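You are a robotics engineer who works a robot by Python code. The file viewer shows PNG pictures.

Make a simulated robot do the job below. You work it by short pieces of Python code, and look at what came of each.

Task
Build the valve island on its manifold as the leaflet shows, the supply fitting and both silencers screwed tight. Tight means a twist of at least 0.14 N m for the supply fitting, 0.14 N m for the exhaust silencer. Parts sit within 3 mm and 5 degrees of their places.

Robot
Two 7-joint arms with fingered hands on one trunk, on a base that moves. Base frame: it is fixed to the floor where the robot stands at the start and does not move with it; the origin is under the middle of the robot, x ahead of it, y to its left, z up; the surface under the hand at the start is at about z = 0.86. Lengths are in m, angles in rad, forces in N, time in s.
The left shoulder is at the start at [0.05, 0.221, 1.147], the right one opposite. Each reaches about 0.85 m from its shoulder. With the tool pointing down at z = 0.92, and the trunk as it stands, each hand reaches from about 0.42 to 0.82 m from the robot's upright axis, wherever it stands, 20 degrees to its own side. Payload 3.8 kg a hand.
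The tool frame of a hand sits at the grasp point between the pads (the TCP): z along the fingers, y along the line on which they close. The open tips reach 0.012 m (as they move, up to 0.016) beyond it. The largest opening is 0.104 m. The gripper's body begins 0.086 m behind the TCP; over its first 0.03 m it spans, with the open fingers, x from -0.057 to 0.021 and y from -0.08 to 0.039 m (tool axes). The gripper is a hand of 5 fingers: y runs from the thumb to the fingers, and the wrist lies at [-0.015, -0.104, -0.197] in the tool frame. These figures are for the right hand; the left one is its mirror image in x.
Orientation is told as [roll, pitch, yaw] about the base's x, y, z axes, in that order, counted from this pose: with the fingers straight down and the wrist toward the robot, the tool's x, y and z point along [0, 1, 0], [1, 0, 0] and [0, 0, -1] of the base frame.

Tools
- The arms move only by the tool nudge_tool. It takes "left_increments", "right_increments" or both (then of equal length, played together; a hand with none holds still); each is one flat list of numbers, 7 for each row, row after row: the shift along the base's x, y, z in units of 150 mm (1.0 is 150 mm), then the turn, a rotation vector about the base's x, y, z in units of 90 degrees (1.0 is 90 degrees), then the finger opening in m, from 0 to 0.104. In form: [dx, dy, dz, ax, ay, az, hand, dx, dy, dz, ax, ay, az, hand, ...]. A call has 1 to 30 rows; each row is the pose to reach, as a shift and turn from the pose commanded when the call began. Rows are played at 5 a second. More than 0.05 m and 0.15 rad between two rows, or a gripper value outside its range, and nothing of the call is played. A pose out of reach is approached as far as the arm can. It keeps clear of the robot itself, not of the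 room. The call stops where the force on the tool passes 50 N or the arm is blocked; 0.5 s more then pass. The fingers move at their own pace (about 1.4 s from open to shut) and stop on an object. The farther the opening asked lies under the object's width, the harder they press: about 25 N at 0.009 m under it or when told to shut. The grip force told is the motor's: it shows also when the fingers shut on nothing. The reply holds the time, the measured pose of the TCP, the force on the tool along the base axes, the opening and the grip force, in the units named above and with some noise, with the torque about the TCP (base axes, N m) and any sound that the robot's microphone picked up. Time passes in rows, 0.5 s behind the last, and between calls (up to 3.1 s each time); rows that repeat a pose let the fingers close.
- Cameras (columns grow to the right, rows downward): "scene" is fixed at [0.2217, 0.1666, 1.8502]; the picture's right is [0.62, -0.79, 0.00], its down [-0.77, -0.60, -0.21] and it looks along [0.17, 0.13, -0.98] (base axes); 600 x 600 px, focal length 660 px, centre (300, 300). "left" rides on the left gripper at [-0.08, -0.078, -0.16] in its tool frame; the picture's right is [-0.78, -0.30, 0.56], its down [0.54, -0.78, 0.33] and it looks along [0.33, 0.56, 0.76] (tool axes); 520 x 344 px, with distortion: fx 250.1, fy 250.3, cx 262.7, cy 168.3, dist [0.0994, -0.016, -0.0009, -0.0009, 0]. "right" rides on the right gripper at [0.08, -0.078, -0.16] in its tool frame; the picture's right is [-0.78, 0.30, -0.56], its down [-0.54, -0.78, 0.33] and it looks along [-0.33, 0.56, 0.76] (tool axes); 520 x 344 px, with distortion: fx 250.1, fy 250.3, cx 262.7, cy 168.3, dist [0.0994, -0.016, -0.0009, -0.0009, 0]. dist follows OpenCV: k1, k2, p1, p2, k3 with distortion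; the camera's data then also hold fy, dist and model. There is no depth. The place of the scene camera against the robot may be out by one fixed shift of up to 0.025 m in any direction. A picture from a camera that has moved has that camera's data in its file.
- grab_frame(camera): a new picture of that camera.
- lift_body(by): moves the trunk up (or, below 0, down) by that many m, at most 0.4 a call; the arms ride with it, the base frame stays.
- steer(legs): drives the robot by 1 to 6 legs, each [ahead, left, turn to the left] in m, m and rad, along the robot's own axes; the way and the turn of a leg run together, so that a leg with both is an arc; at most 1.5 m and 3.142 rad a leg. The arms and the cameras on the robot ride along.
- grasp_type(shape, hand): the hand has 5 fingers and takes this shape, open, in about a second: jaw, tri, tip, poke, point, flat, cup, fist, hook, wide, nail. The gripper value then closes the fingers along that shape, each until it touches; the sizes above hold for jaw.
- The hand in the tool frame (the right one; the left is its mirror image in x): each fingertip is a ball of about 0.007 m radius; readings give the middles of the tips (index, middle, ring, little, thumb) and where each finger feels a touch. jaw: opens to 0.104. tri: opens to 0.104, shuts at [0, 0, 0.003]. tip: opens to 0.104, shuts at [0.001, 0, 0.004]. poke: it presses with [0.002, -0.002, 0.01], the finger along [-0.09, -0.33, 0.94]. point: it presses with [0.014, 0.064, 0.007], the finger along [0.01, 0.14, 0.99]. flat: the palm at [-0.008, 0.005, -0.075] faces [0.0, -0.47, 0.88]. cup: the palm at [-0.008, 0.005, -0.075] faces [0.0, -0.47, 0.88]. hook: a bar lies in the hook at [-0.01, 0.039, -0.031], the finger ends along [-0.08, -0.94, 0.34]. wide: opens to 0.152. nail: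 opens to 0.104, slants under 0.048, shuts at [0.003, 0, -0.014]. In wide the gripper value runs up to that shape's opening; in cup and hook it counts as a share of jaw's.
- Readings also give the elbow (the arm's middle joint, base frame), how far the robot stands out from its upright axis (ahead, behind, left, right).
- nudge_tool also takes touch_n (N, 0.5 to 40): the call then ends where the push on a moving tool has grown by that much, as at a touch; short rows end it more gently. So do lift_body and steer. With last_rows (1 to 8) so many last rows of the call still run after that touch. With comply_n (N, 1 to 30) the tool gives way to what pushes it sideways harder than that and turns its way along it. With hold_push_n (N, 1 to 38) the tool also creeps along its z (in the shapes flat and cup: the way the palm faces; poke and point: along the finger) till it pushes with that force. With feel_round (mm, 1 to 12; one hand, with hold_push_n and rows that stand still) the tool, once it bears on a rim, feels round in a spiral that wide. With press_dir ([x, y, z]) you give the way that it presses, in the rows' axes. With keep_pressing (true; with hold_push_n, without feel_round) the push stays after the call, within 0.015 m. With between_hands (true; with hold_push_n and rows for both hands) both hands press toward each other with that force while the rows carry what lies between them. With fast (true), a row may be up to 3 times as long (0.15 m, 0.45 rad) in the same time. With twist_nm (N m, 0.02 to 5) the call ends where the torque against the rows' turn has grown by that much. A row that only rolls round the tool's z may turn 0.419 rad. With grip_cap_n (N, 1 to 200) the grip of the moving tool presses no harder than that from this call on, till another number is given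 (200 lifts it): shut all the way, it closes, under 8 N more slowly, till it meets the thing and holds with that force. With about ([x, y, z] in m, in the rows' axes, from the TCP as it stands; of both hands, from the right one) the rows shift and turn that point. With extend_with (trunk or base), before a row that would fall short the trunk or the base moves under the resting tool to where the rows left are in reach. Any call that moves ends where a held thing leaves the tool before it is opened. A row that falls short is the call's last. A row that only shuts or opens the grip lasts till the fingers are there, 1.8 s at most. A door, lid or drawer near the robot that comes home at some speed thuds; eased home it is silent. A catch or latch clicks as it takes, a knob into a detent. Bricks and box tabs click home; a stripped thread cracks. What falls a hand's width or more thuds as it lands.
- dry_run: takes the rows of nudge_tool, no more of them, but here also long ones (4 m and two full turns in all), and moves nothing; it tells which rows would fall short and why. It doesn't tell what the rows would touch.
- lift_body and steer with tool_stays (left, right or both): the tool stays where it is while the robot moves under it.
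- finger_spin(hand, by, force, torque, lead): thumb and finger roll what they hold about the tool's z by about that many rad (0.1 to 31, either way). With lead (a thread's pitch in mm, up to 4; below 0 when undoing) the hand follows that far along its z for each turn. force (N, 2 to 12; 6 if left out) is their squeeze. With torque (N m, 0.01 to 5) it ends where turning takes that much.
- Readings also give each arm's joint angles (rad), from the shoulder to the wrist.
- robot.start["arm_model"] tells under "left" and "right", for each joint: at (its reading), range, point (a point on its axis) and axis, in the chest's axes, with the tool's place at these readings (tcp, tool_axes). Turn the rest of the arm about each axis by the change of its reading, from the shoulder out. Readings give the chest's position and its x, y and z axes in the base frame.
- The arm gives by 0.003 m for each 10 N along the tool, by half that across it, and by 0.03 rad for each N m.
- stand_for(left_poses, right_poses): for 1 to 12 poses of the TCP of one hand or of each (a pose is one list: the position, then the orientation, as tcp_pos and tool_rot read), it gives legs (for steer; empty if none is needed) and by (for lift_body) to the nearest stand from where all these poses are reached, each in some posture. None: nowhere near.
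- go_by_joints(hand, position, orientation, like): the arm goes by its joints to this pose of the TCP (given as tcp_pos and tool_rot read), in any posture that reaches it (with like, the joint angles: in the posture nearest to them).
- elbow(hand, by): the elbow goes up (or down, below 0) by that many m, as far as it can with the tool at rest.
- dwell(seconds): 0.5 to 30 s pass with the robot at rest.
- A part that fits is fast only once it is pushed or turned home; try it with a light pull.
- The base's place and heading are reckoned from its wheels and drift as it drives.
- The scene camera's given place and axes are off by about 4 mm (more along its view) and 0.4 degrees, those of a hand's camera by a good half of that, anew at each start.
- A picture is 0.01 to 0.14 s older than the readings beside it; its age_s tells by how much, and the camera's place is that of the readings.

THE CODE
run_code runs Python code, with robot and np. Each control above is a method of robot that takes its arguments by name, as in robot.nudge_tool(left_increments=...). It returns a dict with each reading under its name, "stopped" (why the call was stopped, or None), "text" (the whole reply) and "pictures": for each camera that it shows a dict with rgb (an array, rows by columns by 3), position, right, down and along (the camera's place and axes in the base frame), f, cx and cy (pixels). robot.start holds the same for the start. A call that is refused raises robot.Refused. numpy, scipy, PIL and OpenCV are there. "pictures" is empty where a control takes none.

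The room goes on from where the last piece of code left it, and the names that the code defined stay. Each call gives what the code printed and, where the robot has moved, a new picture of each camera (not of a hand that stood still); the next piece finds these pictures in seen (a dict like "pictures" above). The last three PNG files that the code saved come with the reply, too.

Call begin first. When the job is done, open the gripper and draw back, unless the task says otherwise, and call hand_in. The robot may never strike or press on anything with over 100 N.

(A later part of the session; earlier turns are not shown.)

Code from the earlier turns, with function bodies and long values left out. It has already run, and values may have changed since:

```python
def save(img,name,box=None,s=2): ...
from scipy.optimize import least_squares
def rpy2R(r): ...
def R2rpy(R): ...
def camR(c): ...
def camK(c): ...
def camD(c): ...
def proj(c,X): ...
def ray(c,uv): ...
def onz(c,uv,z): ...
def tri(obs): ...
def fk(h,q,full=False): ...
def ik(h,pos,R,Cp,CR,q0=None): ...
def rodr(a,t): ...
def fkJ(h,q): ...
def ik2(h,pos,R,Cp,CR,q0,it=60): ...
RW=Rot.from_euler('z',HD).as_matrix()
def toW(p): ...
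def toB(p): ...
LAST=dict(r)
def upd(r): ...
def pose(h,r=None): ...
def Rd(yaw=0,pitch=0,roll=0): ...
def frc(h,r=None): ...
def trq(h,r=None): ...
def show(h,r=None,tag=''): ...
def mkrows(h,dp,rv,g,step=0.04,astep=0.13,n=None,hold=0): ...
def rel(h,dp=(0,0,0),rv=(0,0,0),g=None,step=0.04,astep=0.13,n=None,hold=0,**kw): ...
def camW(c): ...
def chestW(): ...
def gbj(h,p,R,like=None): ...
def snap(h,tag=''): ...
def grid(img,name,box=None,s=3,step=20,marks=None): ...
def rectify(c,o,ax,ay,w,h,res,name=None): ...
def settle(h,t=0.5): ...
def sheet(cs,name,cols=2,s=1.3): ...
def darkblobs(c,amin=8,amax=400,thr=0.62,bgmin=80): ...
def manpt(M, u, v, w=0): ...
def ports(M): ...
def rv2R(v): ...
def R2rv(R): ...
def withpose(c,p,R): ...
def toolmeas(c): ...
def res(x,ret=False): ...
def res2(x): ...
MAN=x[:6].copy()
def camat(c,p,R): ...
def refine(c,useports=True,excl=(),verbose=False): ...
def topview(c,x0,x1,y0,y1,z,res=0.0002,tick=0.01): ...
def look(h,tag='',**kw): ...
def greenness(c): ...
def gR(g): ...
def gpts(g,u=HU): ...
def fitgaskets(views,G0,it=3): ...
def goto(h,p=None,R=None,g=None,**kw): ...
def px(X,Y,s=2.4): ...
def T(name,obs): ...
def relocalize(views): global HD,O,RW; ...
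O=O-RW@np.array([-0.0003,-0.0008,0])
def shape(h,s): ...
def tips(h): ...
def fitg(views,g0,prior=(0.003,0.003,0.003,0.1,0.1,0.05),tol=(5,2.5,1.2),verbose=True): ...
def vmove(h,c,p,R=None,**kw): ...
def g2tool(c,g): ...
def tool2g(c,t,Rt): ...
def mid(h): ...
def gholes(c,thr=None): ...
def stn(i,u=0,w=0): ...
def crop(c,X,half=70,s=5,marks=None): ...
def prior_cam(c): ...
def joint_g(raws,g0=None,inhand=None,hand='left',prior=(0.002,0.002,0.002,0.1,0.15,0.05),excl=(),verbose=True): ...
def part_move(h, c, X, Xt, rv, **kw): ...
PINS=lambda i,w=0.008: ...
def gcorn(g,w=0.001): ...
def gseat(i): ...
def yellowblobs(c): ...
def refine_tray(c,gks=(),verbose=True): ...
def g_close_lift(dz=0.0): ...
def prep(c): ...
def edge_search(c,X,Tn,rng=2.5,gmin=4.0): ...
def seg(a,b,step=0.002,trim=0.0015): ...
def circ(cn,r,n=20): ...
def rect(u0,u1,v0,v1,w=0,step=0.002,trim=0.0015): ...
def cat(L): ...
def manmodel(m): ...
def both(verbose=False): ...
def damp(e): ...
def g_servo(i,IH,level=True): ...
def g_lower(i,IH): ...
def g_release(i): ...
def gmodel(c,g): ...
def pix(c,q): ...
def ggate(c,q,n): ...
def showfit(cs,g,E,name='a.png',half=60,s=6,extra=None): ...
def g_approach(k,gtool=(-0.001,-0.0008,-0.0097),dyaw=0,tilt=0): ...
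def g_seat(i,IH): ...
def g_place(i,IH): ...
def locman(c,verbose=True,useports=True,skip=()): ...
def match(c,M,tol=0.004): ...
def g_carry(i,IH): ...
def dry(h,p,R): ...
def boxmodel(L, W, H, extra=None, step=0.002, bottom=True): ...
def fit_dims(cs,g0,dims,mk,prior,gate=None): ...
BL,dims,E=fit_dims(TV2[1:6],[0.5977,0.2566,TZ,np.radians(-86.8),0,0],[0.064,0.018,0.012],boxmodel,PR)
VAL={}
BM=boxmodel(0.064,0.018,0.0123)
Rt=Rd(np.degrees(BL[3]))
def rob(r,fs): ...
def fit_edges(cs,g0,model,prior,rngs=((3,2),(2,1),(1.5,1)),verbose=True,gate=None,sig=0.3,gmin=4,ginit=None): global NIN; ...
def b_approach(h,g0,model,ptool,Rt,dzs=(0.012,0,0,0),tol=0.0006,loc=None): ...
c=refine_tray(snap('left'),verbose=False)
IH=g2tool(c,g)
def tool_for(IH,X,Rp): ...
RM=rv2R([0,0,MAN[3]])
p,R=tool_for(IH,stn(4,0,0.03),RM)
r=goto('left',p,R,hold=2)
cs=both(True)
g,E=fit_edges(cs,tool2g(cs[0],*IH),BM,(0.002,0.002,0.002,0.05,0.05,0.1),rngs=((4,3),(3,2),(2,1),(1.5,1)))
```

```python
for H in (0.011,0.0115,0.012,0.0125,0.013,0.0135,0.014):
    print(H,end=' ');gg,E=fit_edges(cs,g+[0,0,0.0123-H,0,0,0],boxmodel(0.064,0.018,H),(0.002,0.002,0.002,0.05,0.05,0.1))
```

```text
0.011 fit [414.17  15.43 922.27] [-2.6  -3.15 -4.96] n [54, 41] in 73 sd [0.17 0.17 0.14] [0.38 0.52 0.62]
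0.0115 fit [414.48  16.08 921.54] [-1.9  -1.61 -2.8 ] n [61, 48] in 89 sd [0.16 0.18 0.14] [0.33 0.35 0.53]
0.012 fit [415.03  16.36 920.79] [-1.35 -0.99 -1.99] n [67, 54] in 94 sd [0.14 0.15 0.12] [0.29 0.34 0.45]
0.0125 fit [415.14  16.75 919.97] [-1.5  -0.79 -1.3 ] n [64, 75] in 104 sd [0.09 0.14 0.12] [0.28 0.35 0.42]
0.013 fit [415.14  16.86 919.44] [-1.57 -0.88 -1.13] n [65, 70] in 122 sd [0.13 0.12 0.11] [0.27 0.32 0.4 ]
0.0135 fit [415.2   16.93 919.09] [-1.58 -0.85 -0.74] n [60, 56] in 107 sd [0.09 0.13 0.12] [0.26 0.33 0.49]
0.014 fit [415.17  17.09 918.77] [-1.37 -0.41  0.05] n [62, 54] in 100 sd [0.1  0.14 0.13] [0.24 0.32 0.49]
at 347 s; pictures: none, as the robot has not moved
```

```python
BM=boxmodel(0.064,0.018,0.013)
g,E=fit_edges(cs,g,BM,(0.002,0.002,0.002,0.05,0.05,0.1));IH=g2tool(cs[0],g)
def pair(h,verbose=False):
    cs=both(verbose);return cs if h=='left' else cs[::-1]
def b_servo(h,X,IH,model,yaw=None,tol=0.0003,n=8,gate=None,prior=(0.001,0.001,0.001,0.02,0.02,0.03),half=70,rngs=((3,2),(2,1),(1.5,1))):
    Rp=rv2R([0,0,MAN[3] if yaw is None else yaw])
    for it in range(n):
        cs=pair(h,it==0);g,E=fit_edges(cs,tool2g(cs[0],*IH),model,prior,verbose=False,gate=gate,rngs=rngs);IH=g2tool(cs[0],g)
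        e=X-g[:3];rv=R2rv(Rp@gR(g).T);print('  err',(e*1000).round(2),np.degrees(rv).round(2),NIN,'inhand',(IH[0]*1000).round(1))
        if np.abs(e[:2]).max()<tol and abs(e[2])<0.001 and abs(rv[2])<0.009 and np.abs(rv[:2]).max()<0.02: break
        if it==n-1: break
        rv=np.where(np.abs(rv)<np.array([0.012,0.012,0.004]),0,rv)*0.75
        if abs(e[2])<0.0008: e[2]=0
        part_move(h,cs[0],g[:3],g[:3]+damp(e),rv,hold=2,step=0.01)
    showfit(cs,g,E,'a.png',half=half,s=350/half)
    return IH,X-g[:3],g
IH,e,g=b_servo('left',stn(4,0,0.011),IH,BM)
```

```text
fit [415.17  16.86 919.43] [-1.55 -0.86 -1.13] n [63, 73] in 123 sd [0.1  0.12 0.11] [0.27 0.33 0.4 ]
left edges 142 / 165 ports 0 shift [ 0.3 -0.1  0.2 -0.1  4.4  0.2]
right edges 191 / 195 ports 0 shift [ 0.9  1.  -0.6  0.9 -0.6  2.4]
  err [ -1.71  -2.26 -16.34] [1.24 0.84 1.39] 116 inhand [ 0.4 -0.4 13.6]
  err [ 0.87  1.18 -2.35] [-0.28 -0.1  -0.54] 110 inhand [-0.6 -1.4 12.3]
  err [-0.38  0.27  0.39] [-0.19 -0.06 -0.03] 103 inhand [-0.2 -1.  13.1]
  err [-0.26  0.32  0.08] [-0.33 -0.22 -0.06] 104 inhand [-0.5 -1.3 12.4]
  err [-0.52  0.1   0.64] [-0.27 -0.15 -0.08] 101 inhand [-0.3 -1.1 13. ]
  err [-0.61  0.04  0.82] [-0.32 -0.15 -0.06] 104 inhand [-0.2 -1.  13.2]
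  err [-0.24  0.41  0.03] [-0.37 -0.32 -0.16] 103 inhand [-0.5 -1.3 12.4]
  err [ 0.44 -0.58  0.18] [0.02 0.07 0.02] 110 inhand [-0.3 -1.  13.1]
at 352 s; pictures: scene, left, a.png
```

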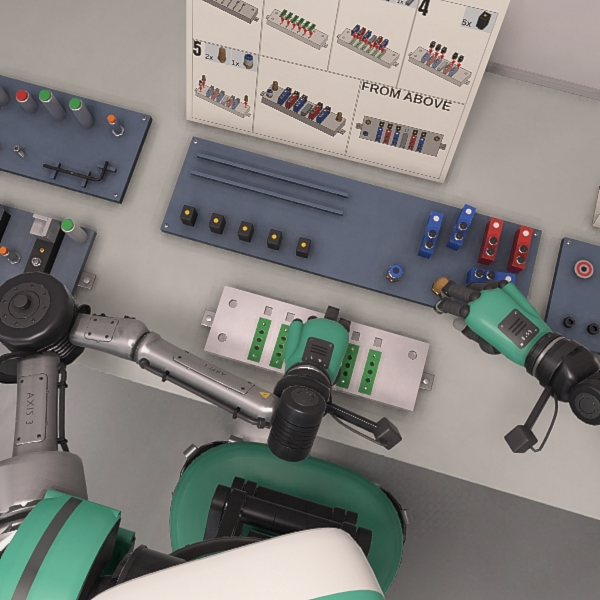

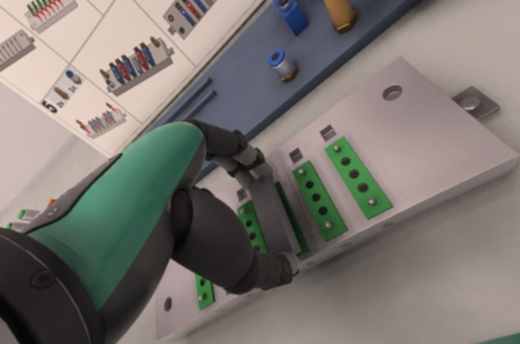

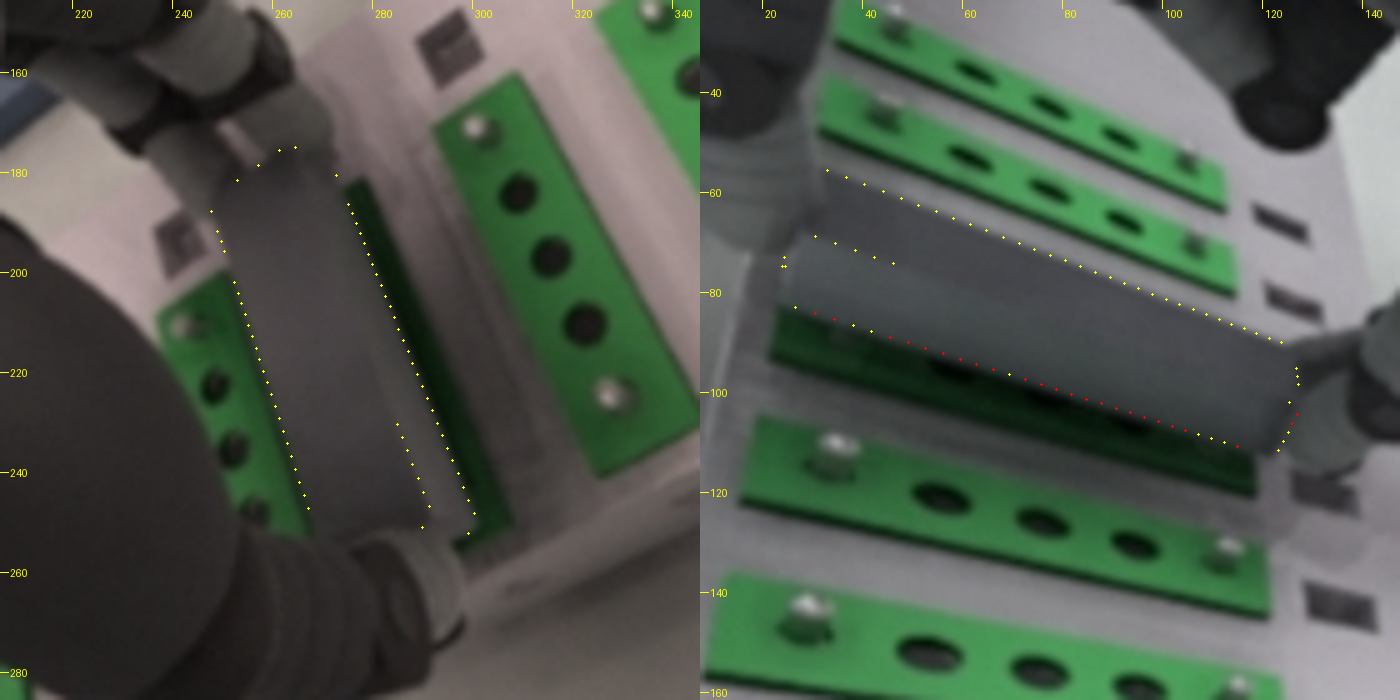

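```python
def b_state(h,i,IH,model,name='a.png',half=70,prior=(0.001,0.001,0.001,0.02,0.02,0.03),u=0,**kw):
    cs=pair(h);g,E=fit_edges(cs,tool2g(cs[0],*IH),model,prior,verbose=False,**kw)
    print('  off',((g[:3]-stn(i,u))*1000).round(2),np.degrees(R2rv(gR(g)@RM.T)).round(2),NIN,'inhand',(g2tool(cs[0],g)[0]*1000).round(1))
    showfit(cs,g,E,name,half=half,s=350/half);return g,g2tool(cs[0],g)
r=rel('left',[e[0]*0.4,e[1]*0.4,0],hold=1)
r=rel('left',[0,0,-0.011],n=11,touch_n=3);show('left',r);print([l for l in r['text'].split('\n') if 'sound' in l or 'heard' in l])
g,IH=b_state('left',4,IH,BM)
```

```text
left p [0.4128 0.0139 0.9073] rpy [ 1.7 -0.3 -0.5] F [ 0.3 -1.   0. ] T [-0.03 -0.04  0.02] gap 0.0578 gf 9.9 stop: stopped in row 11 (left hand): the force on the tool changed by as much as was asked; the commanded pose now lies on the row's line, as far along as the tool got [('left_touch', [[-0.0086, 0.0304, 0.0044], [0.0091, 0.0312, 0.0041], None, None, [0.0002, -0.0322, 0.0025]]), ('heard', 'snap')]
['heard: snap']
  off [0.29 0.44 3.45] [ 0.37 -0.65  0.08] 103 inhand [ 0.2 -0.6 13.3]
at 356 s; pictures: scene, left, a.png
```

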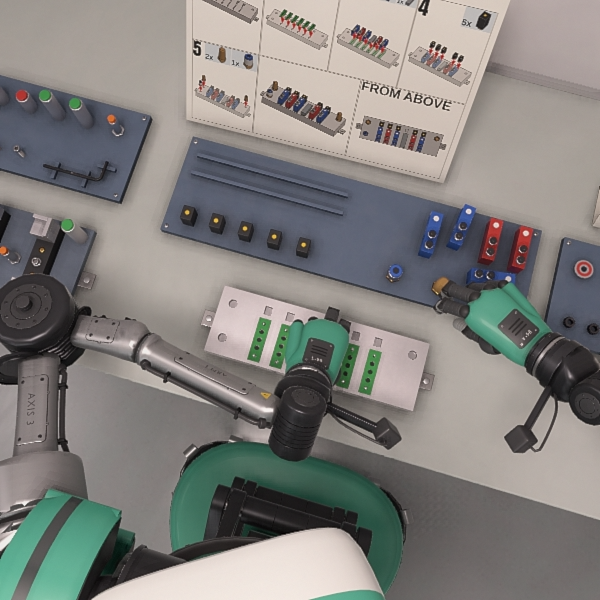

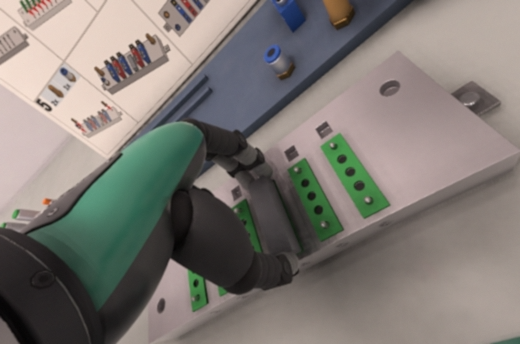

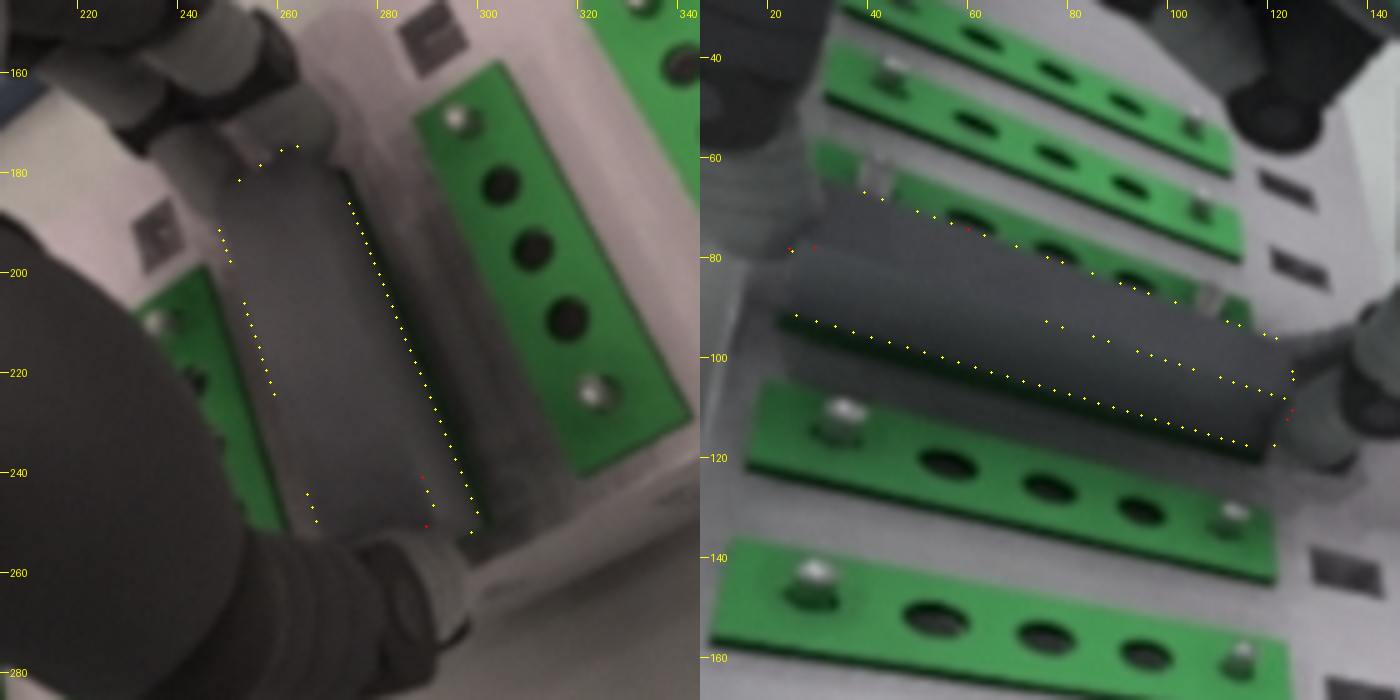

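```python
r=rel('left',[0,0,-0.004],n=8,touch_n=8);show('left',r)
g,IH=b_state('left',4,IH,BM,'b.png')
r=upd(robot.dwell(seconds=0.5));print(r.get('left_mean force'))
r=rel('left',[0,0,0.004],n=8,touch_n=max(3,frc('left')[2]+3));show('left',r)
r=upd(robot.dwell(seconds=0.5));print(r.get('left_mean force'))
g,IH=b_state('left',4,IH,BM)
```

```text
left p [0.4138 0.0148 0.9067] rpy [ 1.6 -0.4 -0.6] F [-0.6  0.3  7. ] T [ 0.    0.   -0.02] gap 0.0576 gf 9.7 stop: None [('left_touch', [[-0.0092, 0.0314, 0.0035], [0.0092, 0.0311, 0.0035], None, None, [0.0, -0.033, 0.0031]])]
  off [0.49 0.53 3.28] [ 0.28 -0.9  -0.13] 111 inhand [ 0.5 -0.6 12.3]
[-1.14, 0.92, 7.6]
 left p [0.4138 0.0148 0.9072] rpy [ 1.7 -0.2 -0.6] F [-0.6  0.9  3.3] T [ 0.03 -0.    0.  ] gap 0.0576 gf 10.7 stop: None [('left_touch', [[-0.0096, 0.0314, 0.0043], [0.0087, 0.0312, 0.0036], None, None, [-0.0009, -0.033, 0.0028]])]
[-0.6, 0.3, 3.31]
  off [0.51 0.51 3.34] [ 0.36 -0.57  0.09] 109 inhand [ 0.5 -0.5 12.8]
at 360 s; pictures: scene, b.png, a.png
```

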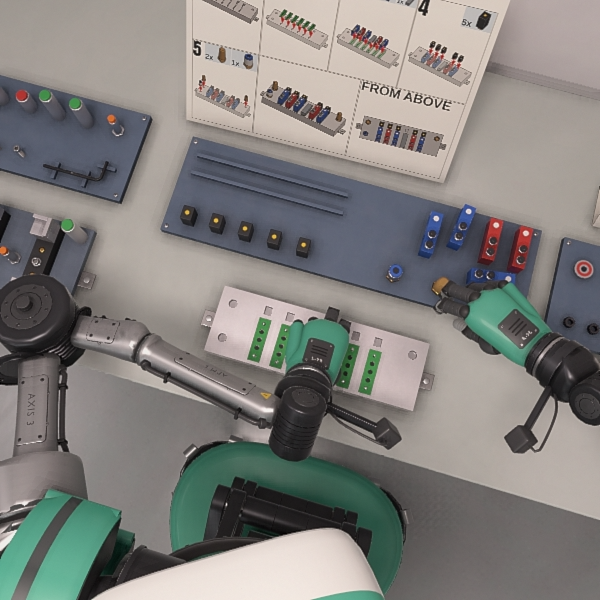

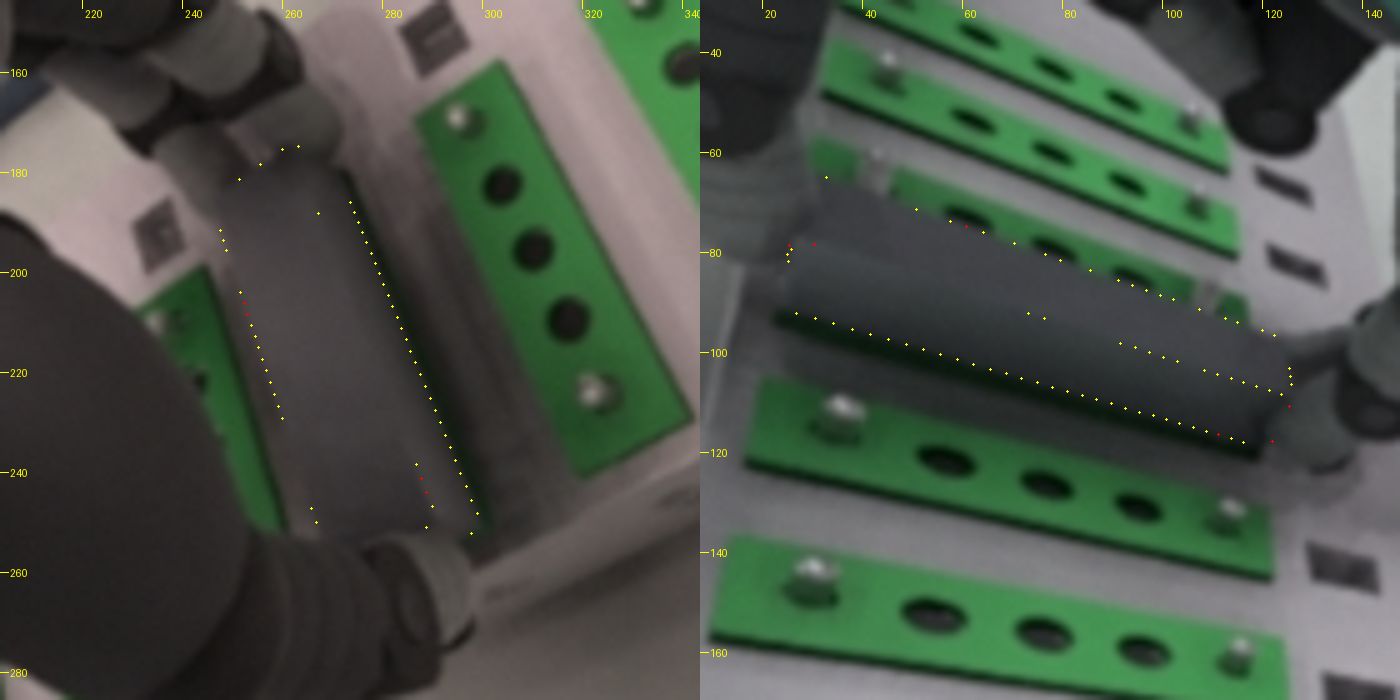

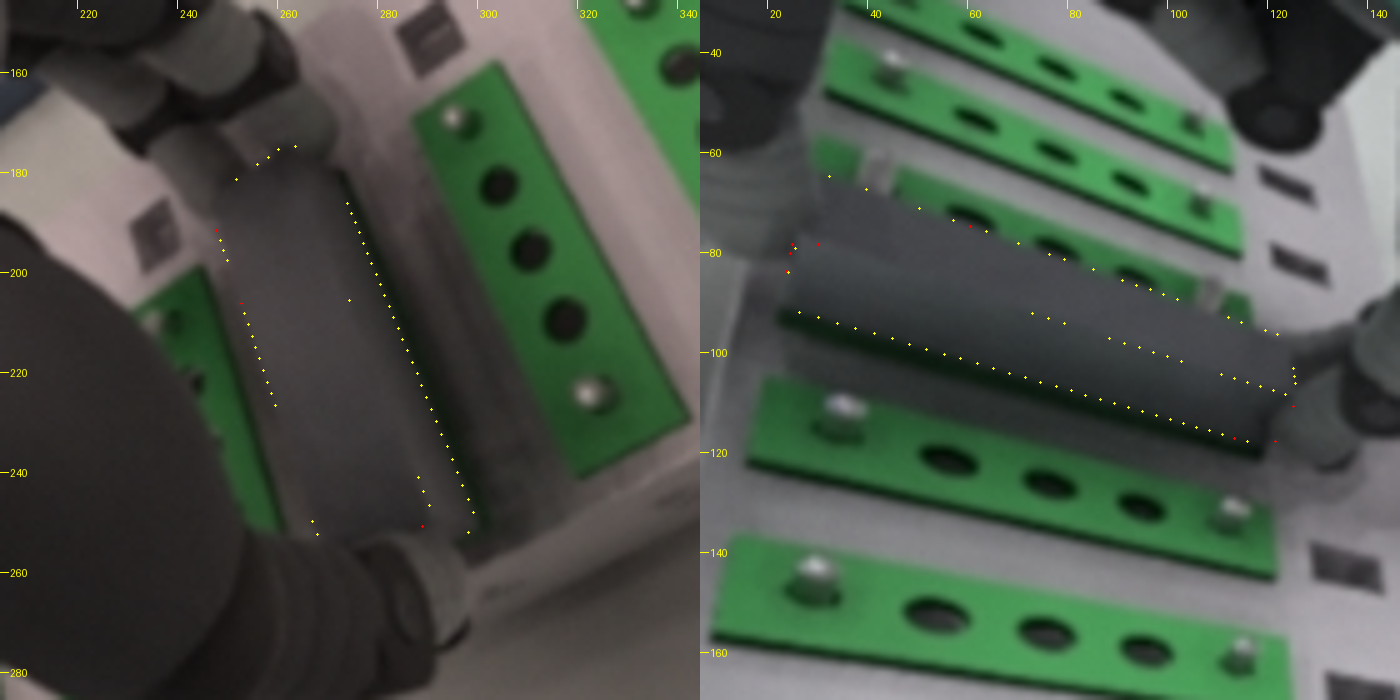

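```python
def meanF(h,t=0.5):
    r=upd(robot.dwell(seconds=t));return np.array(r[h+'_mean force'])@RW
for k in range(6):
    r=rel('left',[0,0,0.001],hold=1);F=meanF('left');print(F.round(1),pose('left')[0],r.get('heard'))
    if F[2]<-2.5: break
g,IH=b_state('left',4,IH,BM)
```

```text
[1.3 0.8 1.3] [0.414  0.0139 0.9086] None
[ 0.1  0.1 -1.5] [0.4141 0.0139 0.9089] None
[-0.5 -0.3 -3.8] [0.4136 0.0152 0.9088] None
  off [0.18 0.4  3.49] [ 0.32 -0.68  0.13] 110 inhand [ 0.2 -0.8 13.8]
at 363 s; pictures: scene, a.png
```

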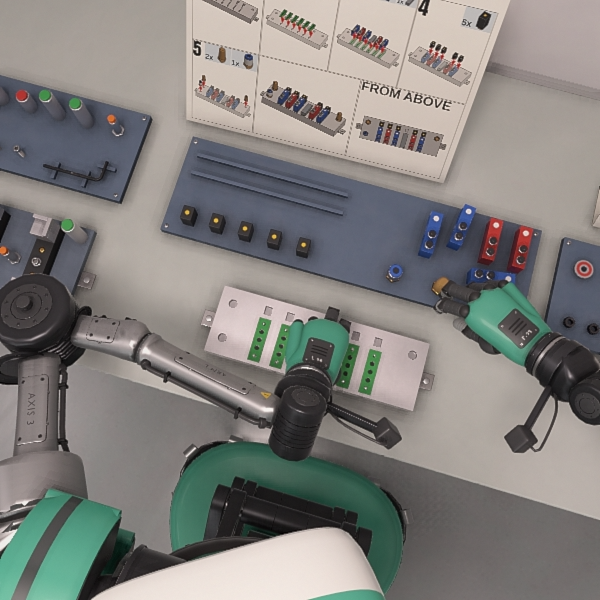

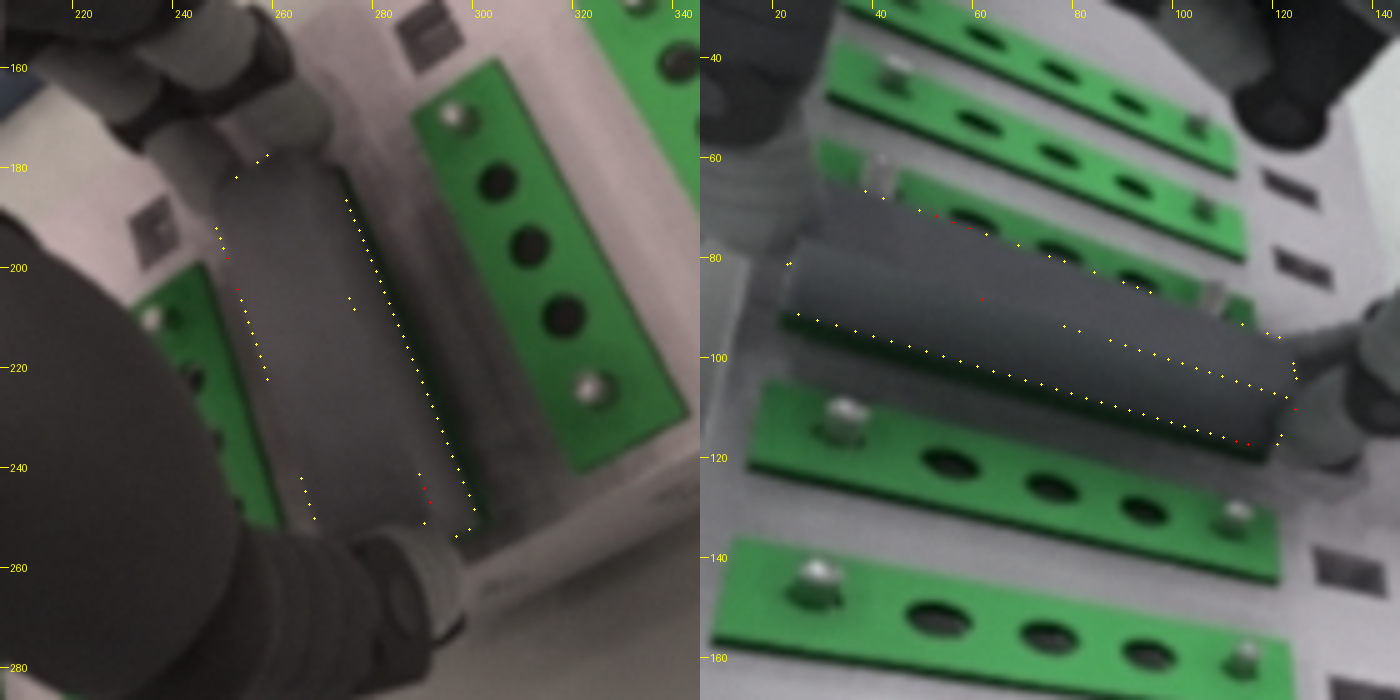

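```python
r=rel('left',[0,0,-0.0015],hold=1)
r=rel('left',g=0.076,n=1,hold=3);r=rel('left',[0,0,0.06],n=4)
r=goto('left',[0.49,0.2,0.98],Rd(-50,-10),g=0.02)
r=goto('right',[0.49,-0.14,0.99],Rd(50,-10))
r=upd(robot.steer(legs=[[-0.035,0,0]]));print(r['stopped'],r['robot x, y, heading'])
def anchor(views):
    global O
    D=[]
    for c in views:
        k=locman(c);p=prior_cam(c);X=stn(3.5,0,0)
        Xp=p['tp']+p['tR']@(k['tR'].T@(X-k['tp']));D.append(X-Xp)
    D=np.array(D);print((D*1000).round(1));d=D.mean(0);O=O-RW@np.r_[d[:2],0];print('shift',d*1000)
vs=[]
for pl,pr in [(([0.49,0.17,0.97],Rd(-60,-10)),([0.49,-0.11,0.97],Rd(60,-10))),(([0.47,0.15,0.96],Rd(-45,-5)),([0.47,-0.09,0.96],Rd(45,-5)))]:
    goto('left',*pl);goto('right',*pr,hold=2);vs+=[snap('left'),snap('right')]
anchor(vs)
```

```text
None [-0.0421, 0.06, 0.378]
left edges 182 / 206 ports 0 shift [ 0.3  0.7  0.1  1.7 -0.5 -0.6]
right edges 223 / 245 ports 0 shift [ 0.   0.5  0.5 -0.8 -0.2  1.1]
left edges 208 / 226 ports 0 shift [ 0.3  0.4 -0.3  0.3  0.5 -0.1]
right edges 235 / 236 ports 0 shift [-0.2  0.4 -0.4 -1.4  0.5  0.4]
[[ 0.2  0.9 -0.2]
 [-0.1  0.4  0.4]
 [ 0.3  0.5 -0.3]
 [-0.3  0.3 -0.6]]
shift [ 0.0256  0.5179 -0.1699]
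at 376 s; pictures: scene, right, left
```

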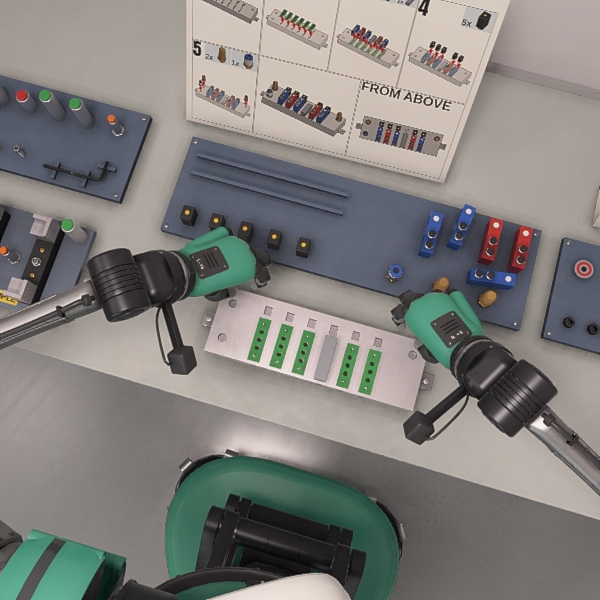

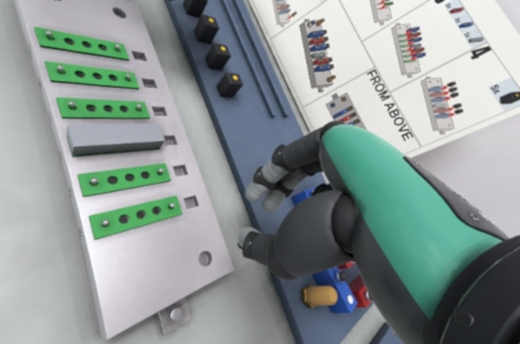

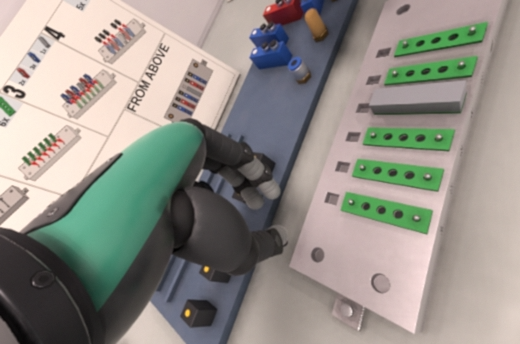

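```python
def valvemodel(H=0.027):
    return boxmodel(0.064,0.018,H,extra=[circ((0.022,0,H+0.0003),0.0043,16)])
VM=valvemodel()
for k in VAL: VAL[k][2]=0.875
r=goto('left',[0.47,0.25,0.99],Rd(-45,-5))
r=goto('right',[0.55,-0.17,0.99],Rd(0),g=0.076)
g0=VAL['B3'];Rt=Rd(np.degrees(g0[3]))
dry('right',[g0[0],g0[1],0.95],Rt)
r=goto('right',[g0[0],g0[1],0.98],Rt);print(LAST['right_joint angles'])
r=goto('right',[g0[0],g0[1],0.935],Rt,hold=3);print(tips('right')[[0,1,4]],LAST['right_finger_gap'],LAST['right_joint angles'])
c=prior_cam(snap('right'));g,E=fit_edges([c],g0,VM,(0.002,0.002,0.0001,0.03,0.001,0.001),rngs=((4,3),(3,2),(2,1),(1.5,1)));print(g2tool(c,g)[0]*1000)
showfit([c],g,E,'a.png',half=100,s=5)
```

```text
every row is in reach
right fingertips at the last pose, as now bent (base frame): [[0.608, 0.073, 0.946], [0.593, 0.065, 0.946], [0.554, 0.103, 1.006], [0.543, 0.098, 1.012], [0.557, 0.149, 0.947]]
[1.817, 0.414, -1.62, 1.271, 1.145, -1.998, 2.176]
[[ 0.0082  0.0446  0.0033]
 [-0.0089  0.0449  0.0039]
 [-0.0004 -0.0459  0.0035]] 0.0771 [1.812, 0.408, -1.765, 1.279, 1.213, -1.876, 2.248]
fit [ 595.64 -187.25  874.99] [-82.98  -0.    -0.03] n [122] in 107 sd [0.09 0.1  0.14] [0.17 0.08 0.08]
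[ 0.1463  0.1371 58.2398]
at 383 s; pictures: scene, right, left, a.png
```

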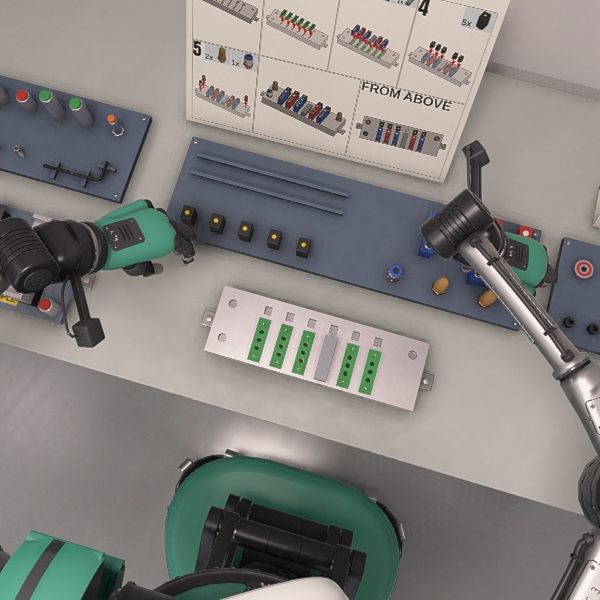

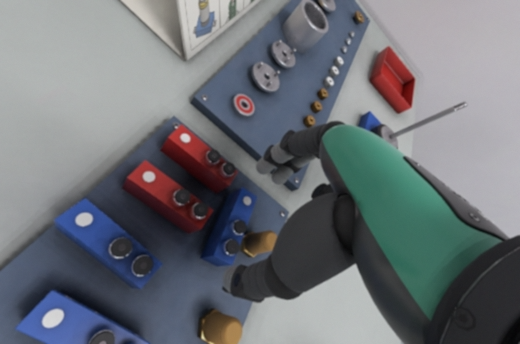

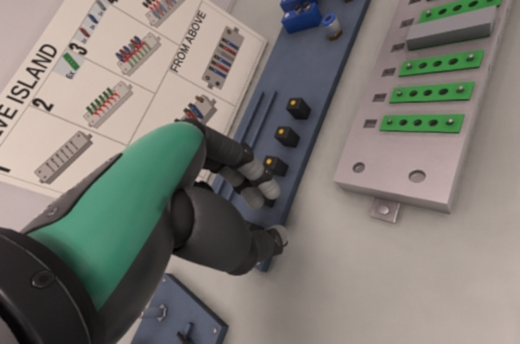

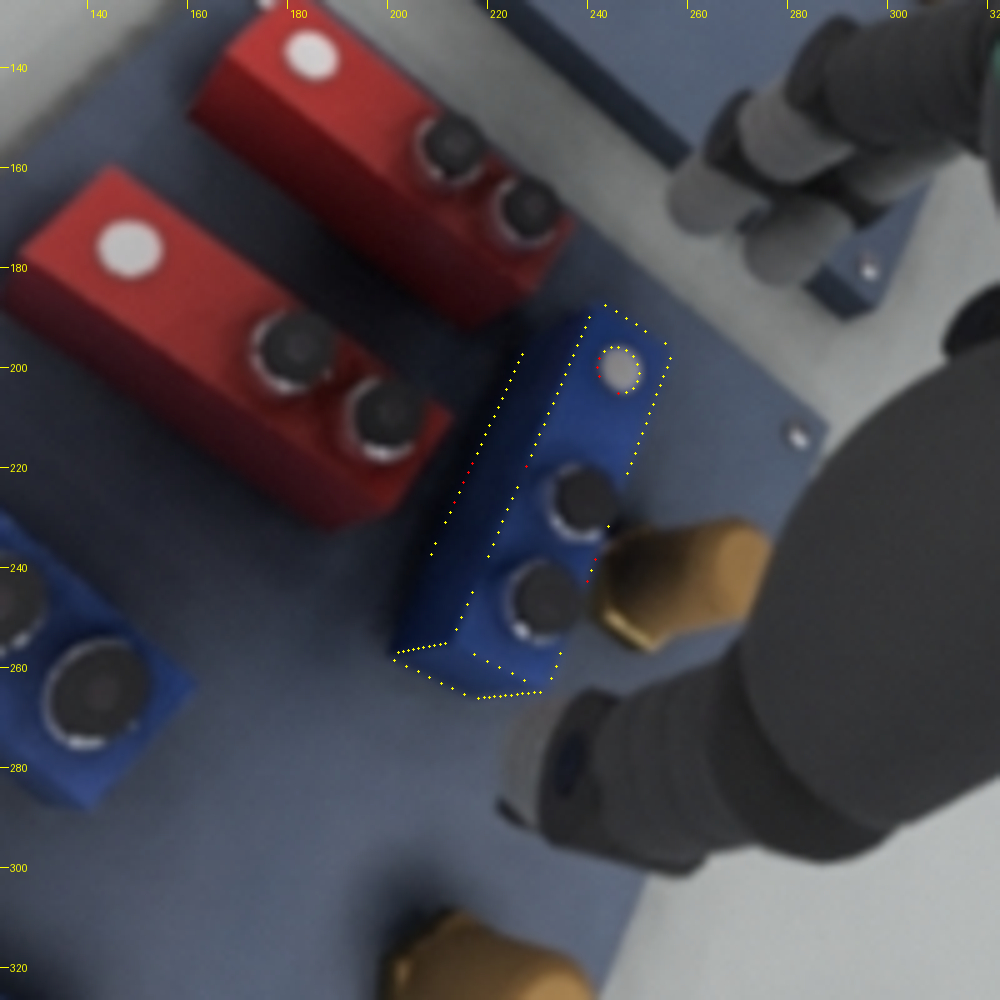

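```python
g,t=b_approach('right',g,VM,(-0.0002,-0.0005,0.025),Rt,dzs=(0.016,0.006,0,0),loc=prior_cam,tol=0.0008);show('right')
```

```text
in tool [ 0.1  0.2 58.2] 108 -83.0
in tool [-0.1 -1.2 42. ] 89 -82.9
in tool [ 0.9 -0.8 31. ] 69 -82.9
in tool [ 0.1 -0.7 26.7] 56 -83.1
fit [ 596.15 -187.38  875.  ] [-82.88  -0.01  -0.11] n [80] in 59 sd [0.11 0.16 0.15] [0.25 0.09 0.08]
in tool [-0.8  0.  26.5]
 right p [ 0.5967 -0.1866  0.9023] rpy [ -0.2   0.1 -82.6] F [-0.4  0.5  0.4] T [ 0.01 -0.01 -0.01] gap 0.0771 gf 0.3 stop: None
at 388 s; pictures: scene, right, a.png
```

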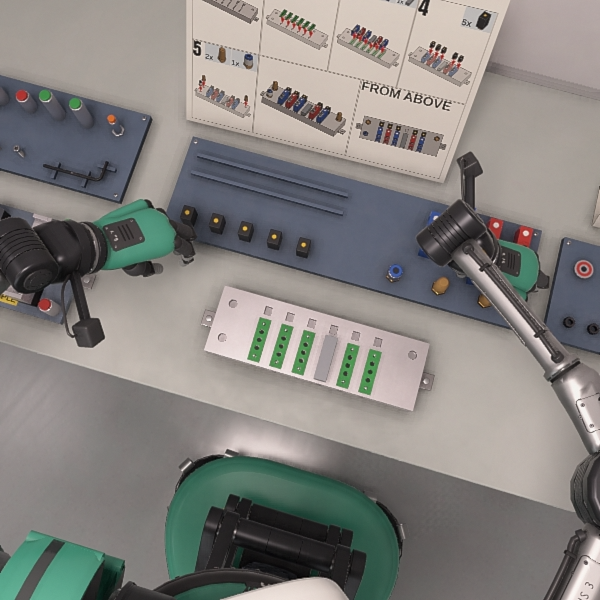

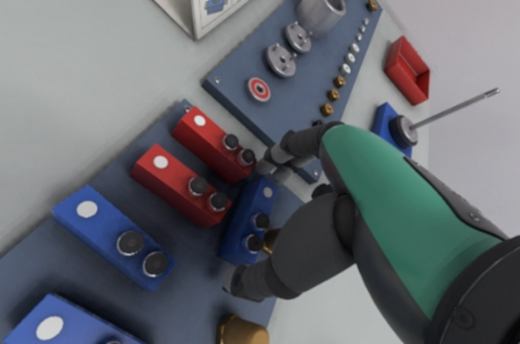

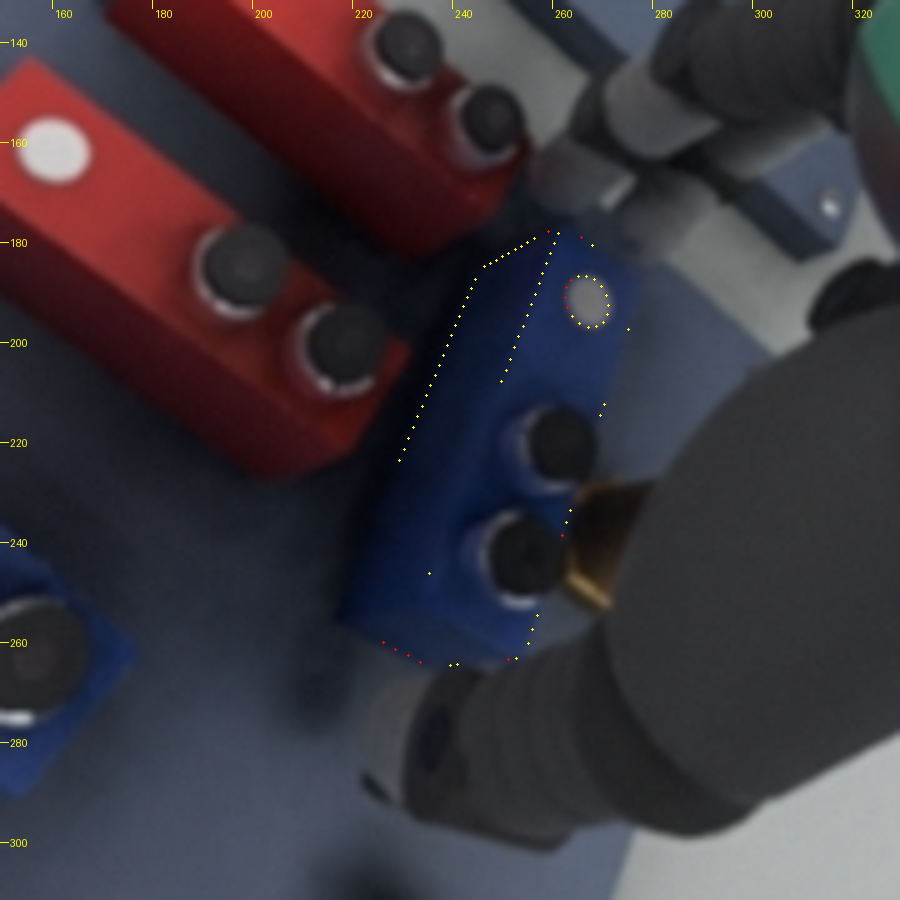

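```python
def b_grip(h,g,model,cap=12,gv=0.045,lift=0.05,half=90):
    c=prior_cam(snap(h));g,E=fit_edges([c],g,model,(0.002,0.002,0.0001,0.03,0.001,0.001),verbose=False);IH=g2tool(c,g)
    r=rel(h,g=gv,n=1,hold=3,grip_cap_n=cap);show(h,r)
    r=rel(h,[0,0,lift],n=7,hold=2);show(h,r)
    c=prior_cam(snap(h))
    g,E=fit_edges([c],tool2g(c,*IH),model,(0.002,0.002,0.0005,0.05,0.05,0.1),rngs=((4,3),(3,2),(2,1),(1.5,1)));IH=g2tool(c,g);print(IH[0]*1000)
    showfit([c],g,E,'a.png',half=half,s=450/half);return IH
r=rel('right',[0,0,-0.0012],hold=1)
IH=b_grip('right',g,VM)
```

```text
right p [ 0.5965 -0.1875  0.9006] rpy [ -0.2   0.  -82.6] F [ 1.2  0.2 -0.3] T [-0.04  0.01  0.  ] gap 0.0548 gf 11.8 stop: None [('right_touch', [[0.0058, 0.032, 0.0086], [-0.0089, 0.032, 0.0036], None, None, [0.0015, -0.0304, 0.0033]])]
 right p [ 0.5971 -0.1879  0.95  ] rpy [ -0.2   0.1 -82.6] F [ 0.5 -0.1 -0.2] T [ 0.01 -0.03 -0.01] gap 0.0546 gf 11.9 stop: None [('right_touch', [[0.0061, 0.0318, 0.0077], [-0.0089, 0.0322, 0.0039], None, None, [0.0, -0.0311, 0.0036]])]
fit [ 595.53 -187.7   924.42] [-86.59   3.3    0.9 ] n [98] in 73 sd [0.19 0.34 0.51] [0.25 0.49 0.26]
[-1.2767 -0.1176 24.4503]
at 392 s; pictures: scene, right, a.png
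```

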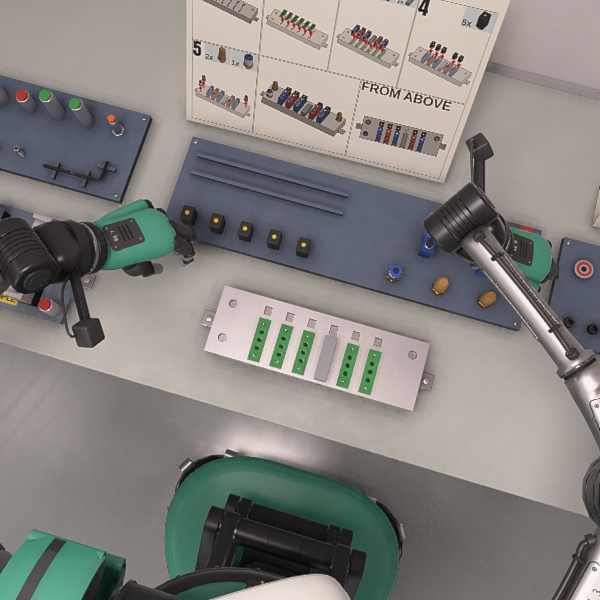

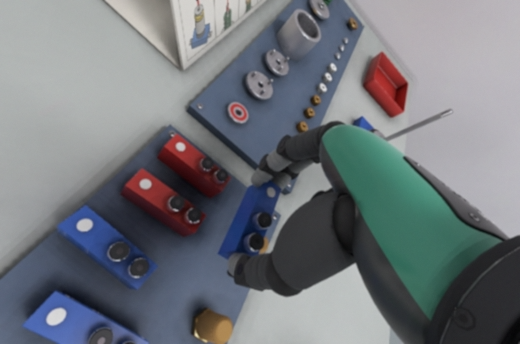

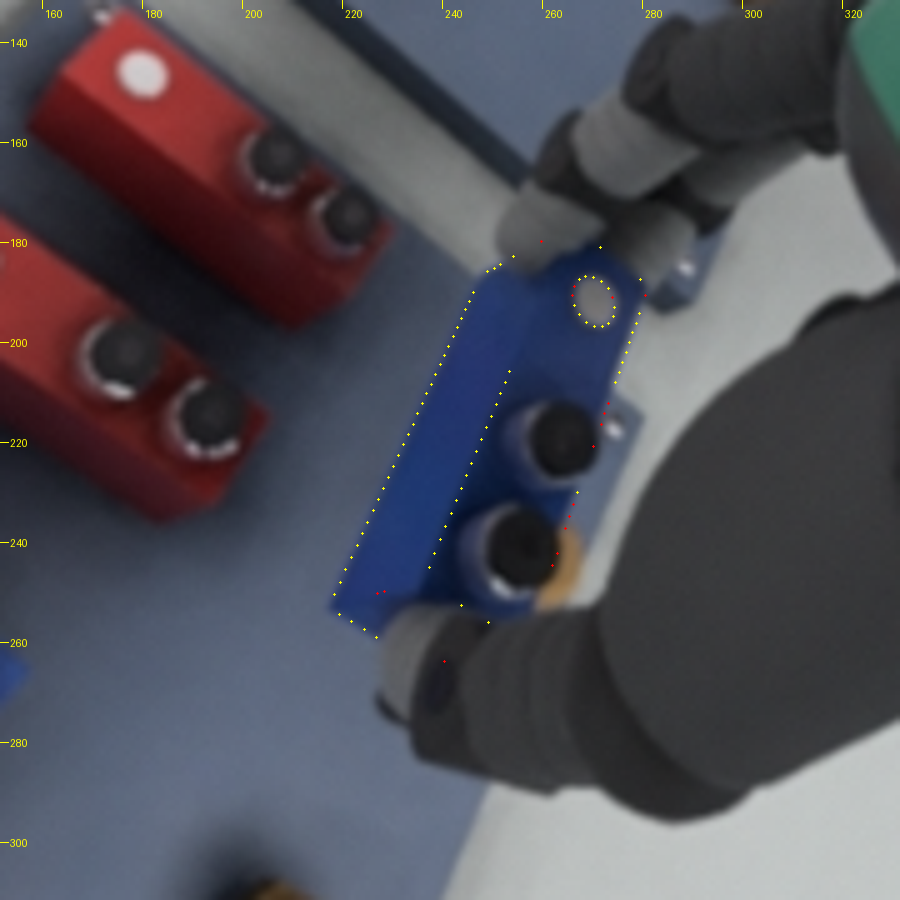

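```python
def v_carry(i,IH,obs=True):
    p0,_=pose('right')
    rel('right',[0,0,max(0.0,0.968-p0[2])],n=2)
    p,R=tool_for(IH,stn(i,0,0.03),RM)
    goto('right',[p[0],p[1],0.972],R,step=0.025,astep=0.09)
    if obs: goto('left',stn(i)+[0.10,0.155,0.06],Rd(-60,-25))
    r=goto('right',p,R,hold=2,step=0.02);show('right',r);print(LAST['right_joint angles'])
v_carry(6,IH)
cs=pair('right',True)
g,E=fit_edges(cs,tool2g(cs[0],*IH),VM,(0.002,0.002,0.002,0.05,0.05,0.1),rngs=((4,3),(3,2),(2,1),(1.5,1)));print(g2tool(cs[0],g)[0]*1000)
for H in (0.026,0.0265,0.027,0.0275,0.028,0.0285):
    print(H,end=' ');gg,E_=fit_edges(cs,g+[0,0,(0.027-H)/2,0,0,0],boxmodel(0.064,0.018,H),(0.002,0.002,0.002,0.05,0.05,0.1))
showfit(cs,g,E,'a.png',half=70,s=5)
```

```text
right p [ 0.4113 -0.0488  0.9457] rpy [-1.4 -3.4  3.6] F [-0.6  0.  -1.3] T [-0.02 -0.    0.04] gap 0.0535 gf 12.5 stop: None [('right_touch', [[0.0059, 0.032, 0.0087], [-0.0087, 0.0319, 0.0035], None, None, [-0.0003, -0.0315, 0.0032]])]
[2.053, 0.684, -1.881, 2.377, 0.967, -1.405, 1.724]
left edges 113 / 133 ports 0 shift [ 1.2 -0.5 -0.3  0.4 -0.3  0.8]
right edges 161 / 162 ports 0 shift [ 1.  -0.2 -0.1  3.8 10.2  0.7]
fit [413.29 -50.5  919.78] [ 1.24 -3.24  1.5 ] n [81, 98] in 138 sd [0.1  0.11 0.1 ] [0.26 0.28 0.25]
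[-1.5462  0.358  25.9953]
0.026 fit [412.72 -50.32 920.26] [ 0.26 -1.31  2.51] n [76, 73] in 118 sd [0.11 0.1  0.13] [0.21 0.26 0.26]
0.0265 fit [412.94 -50.42 920.04] [ 0.63 -2.02  1.92] n [78, 86] in 122 sd [0.11 0.1  0.11] [0.23 0.27 0.24]
0.027 fit [413.29 -50.5  919.77] [ 1.31 -3.25  1.47] n [75, 95] in 138 sd [0.1  0.11 0.1 ] [0.26 0.28 0.24]
0.0275 fit [413.28 -50.63 919.57] [ 1.21 -3.15  0.99] n [79, 95] in 140 sd [0.1  0.11 0.09] [0.26 0.26 0.24]
0.028 fit [413.15 -50.87 919.22] [ 0.99 -2.48  0.26] n [80, 90] in 127 sd [0.1  0.1  0.11] [0.24 0.25 0.24]
0.0285 fit [413.12 -51.02 918.88] [ 0.94 -1.87 -0.24] n [78, 76] in 104 sd [0.12 0.11 0.12] [0.22 0.27 0.24]
at 400 s; pictures: scene, right, left, a.png
```

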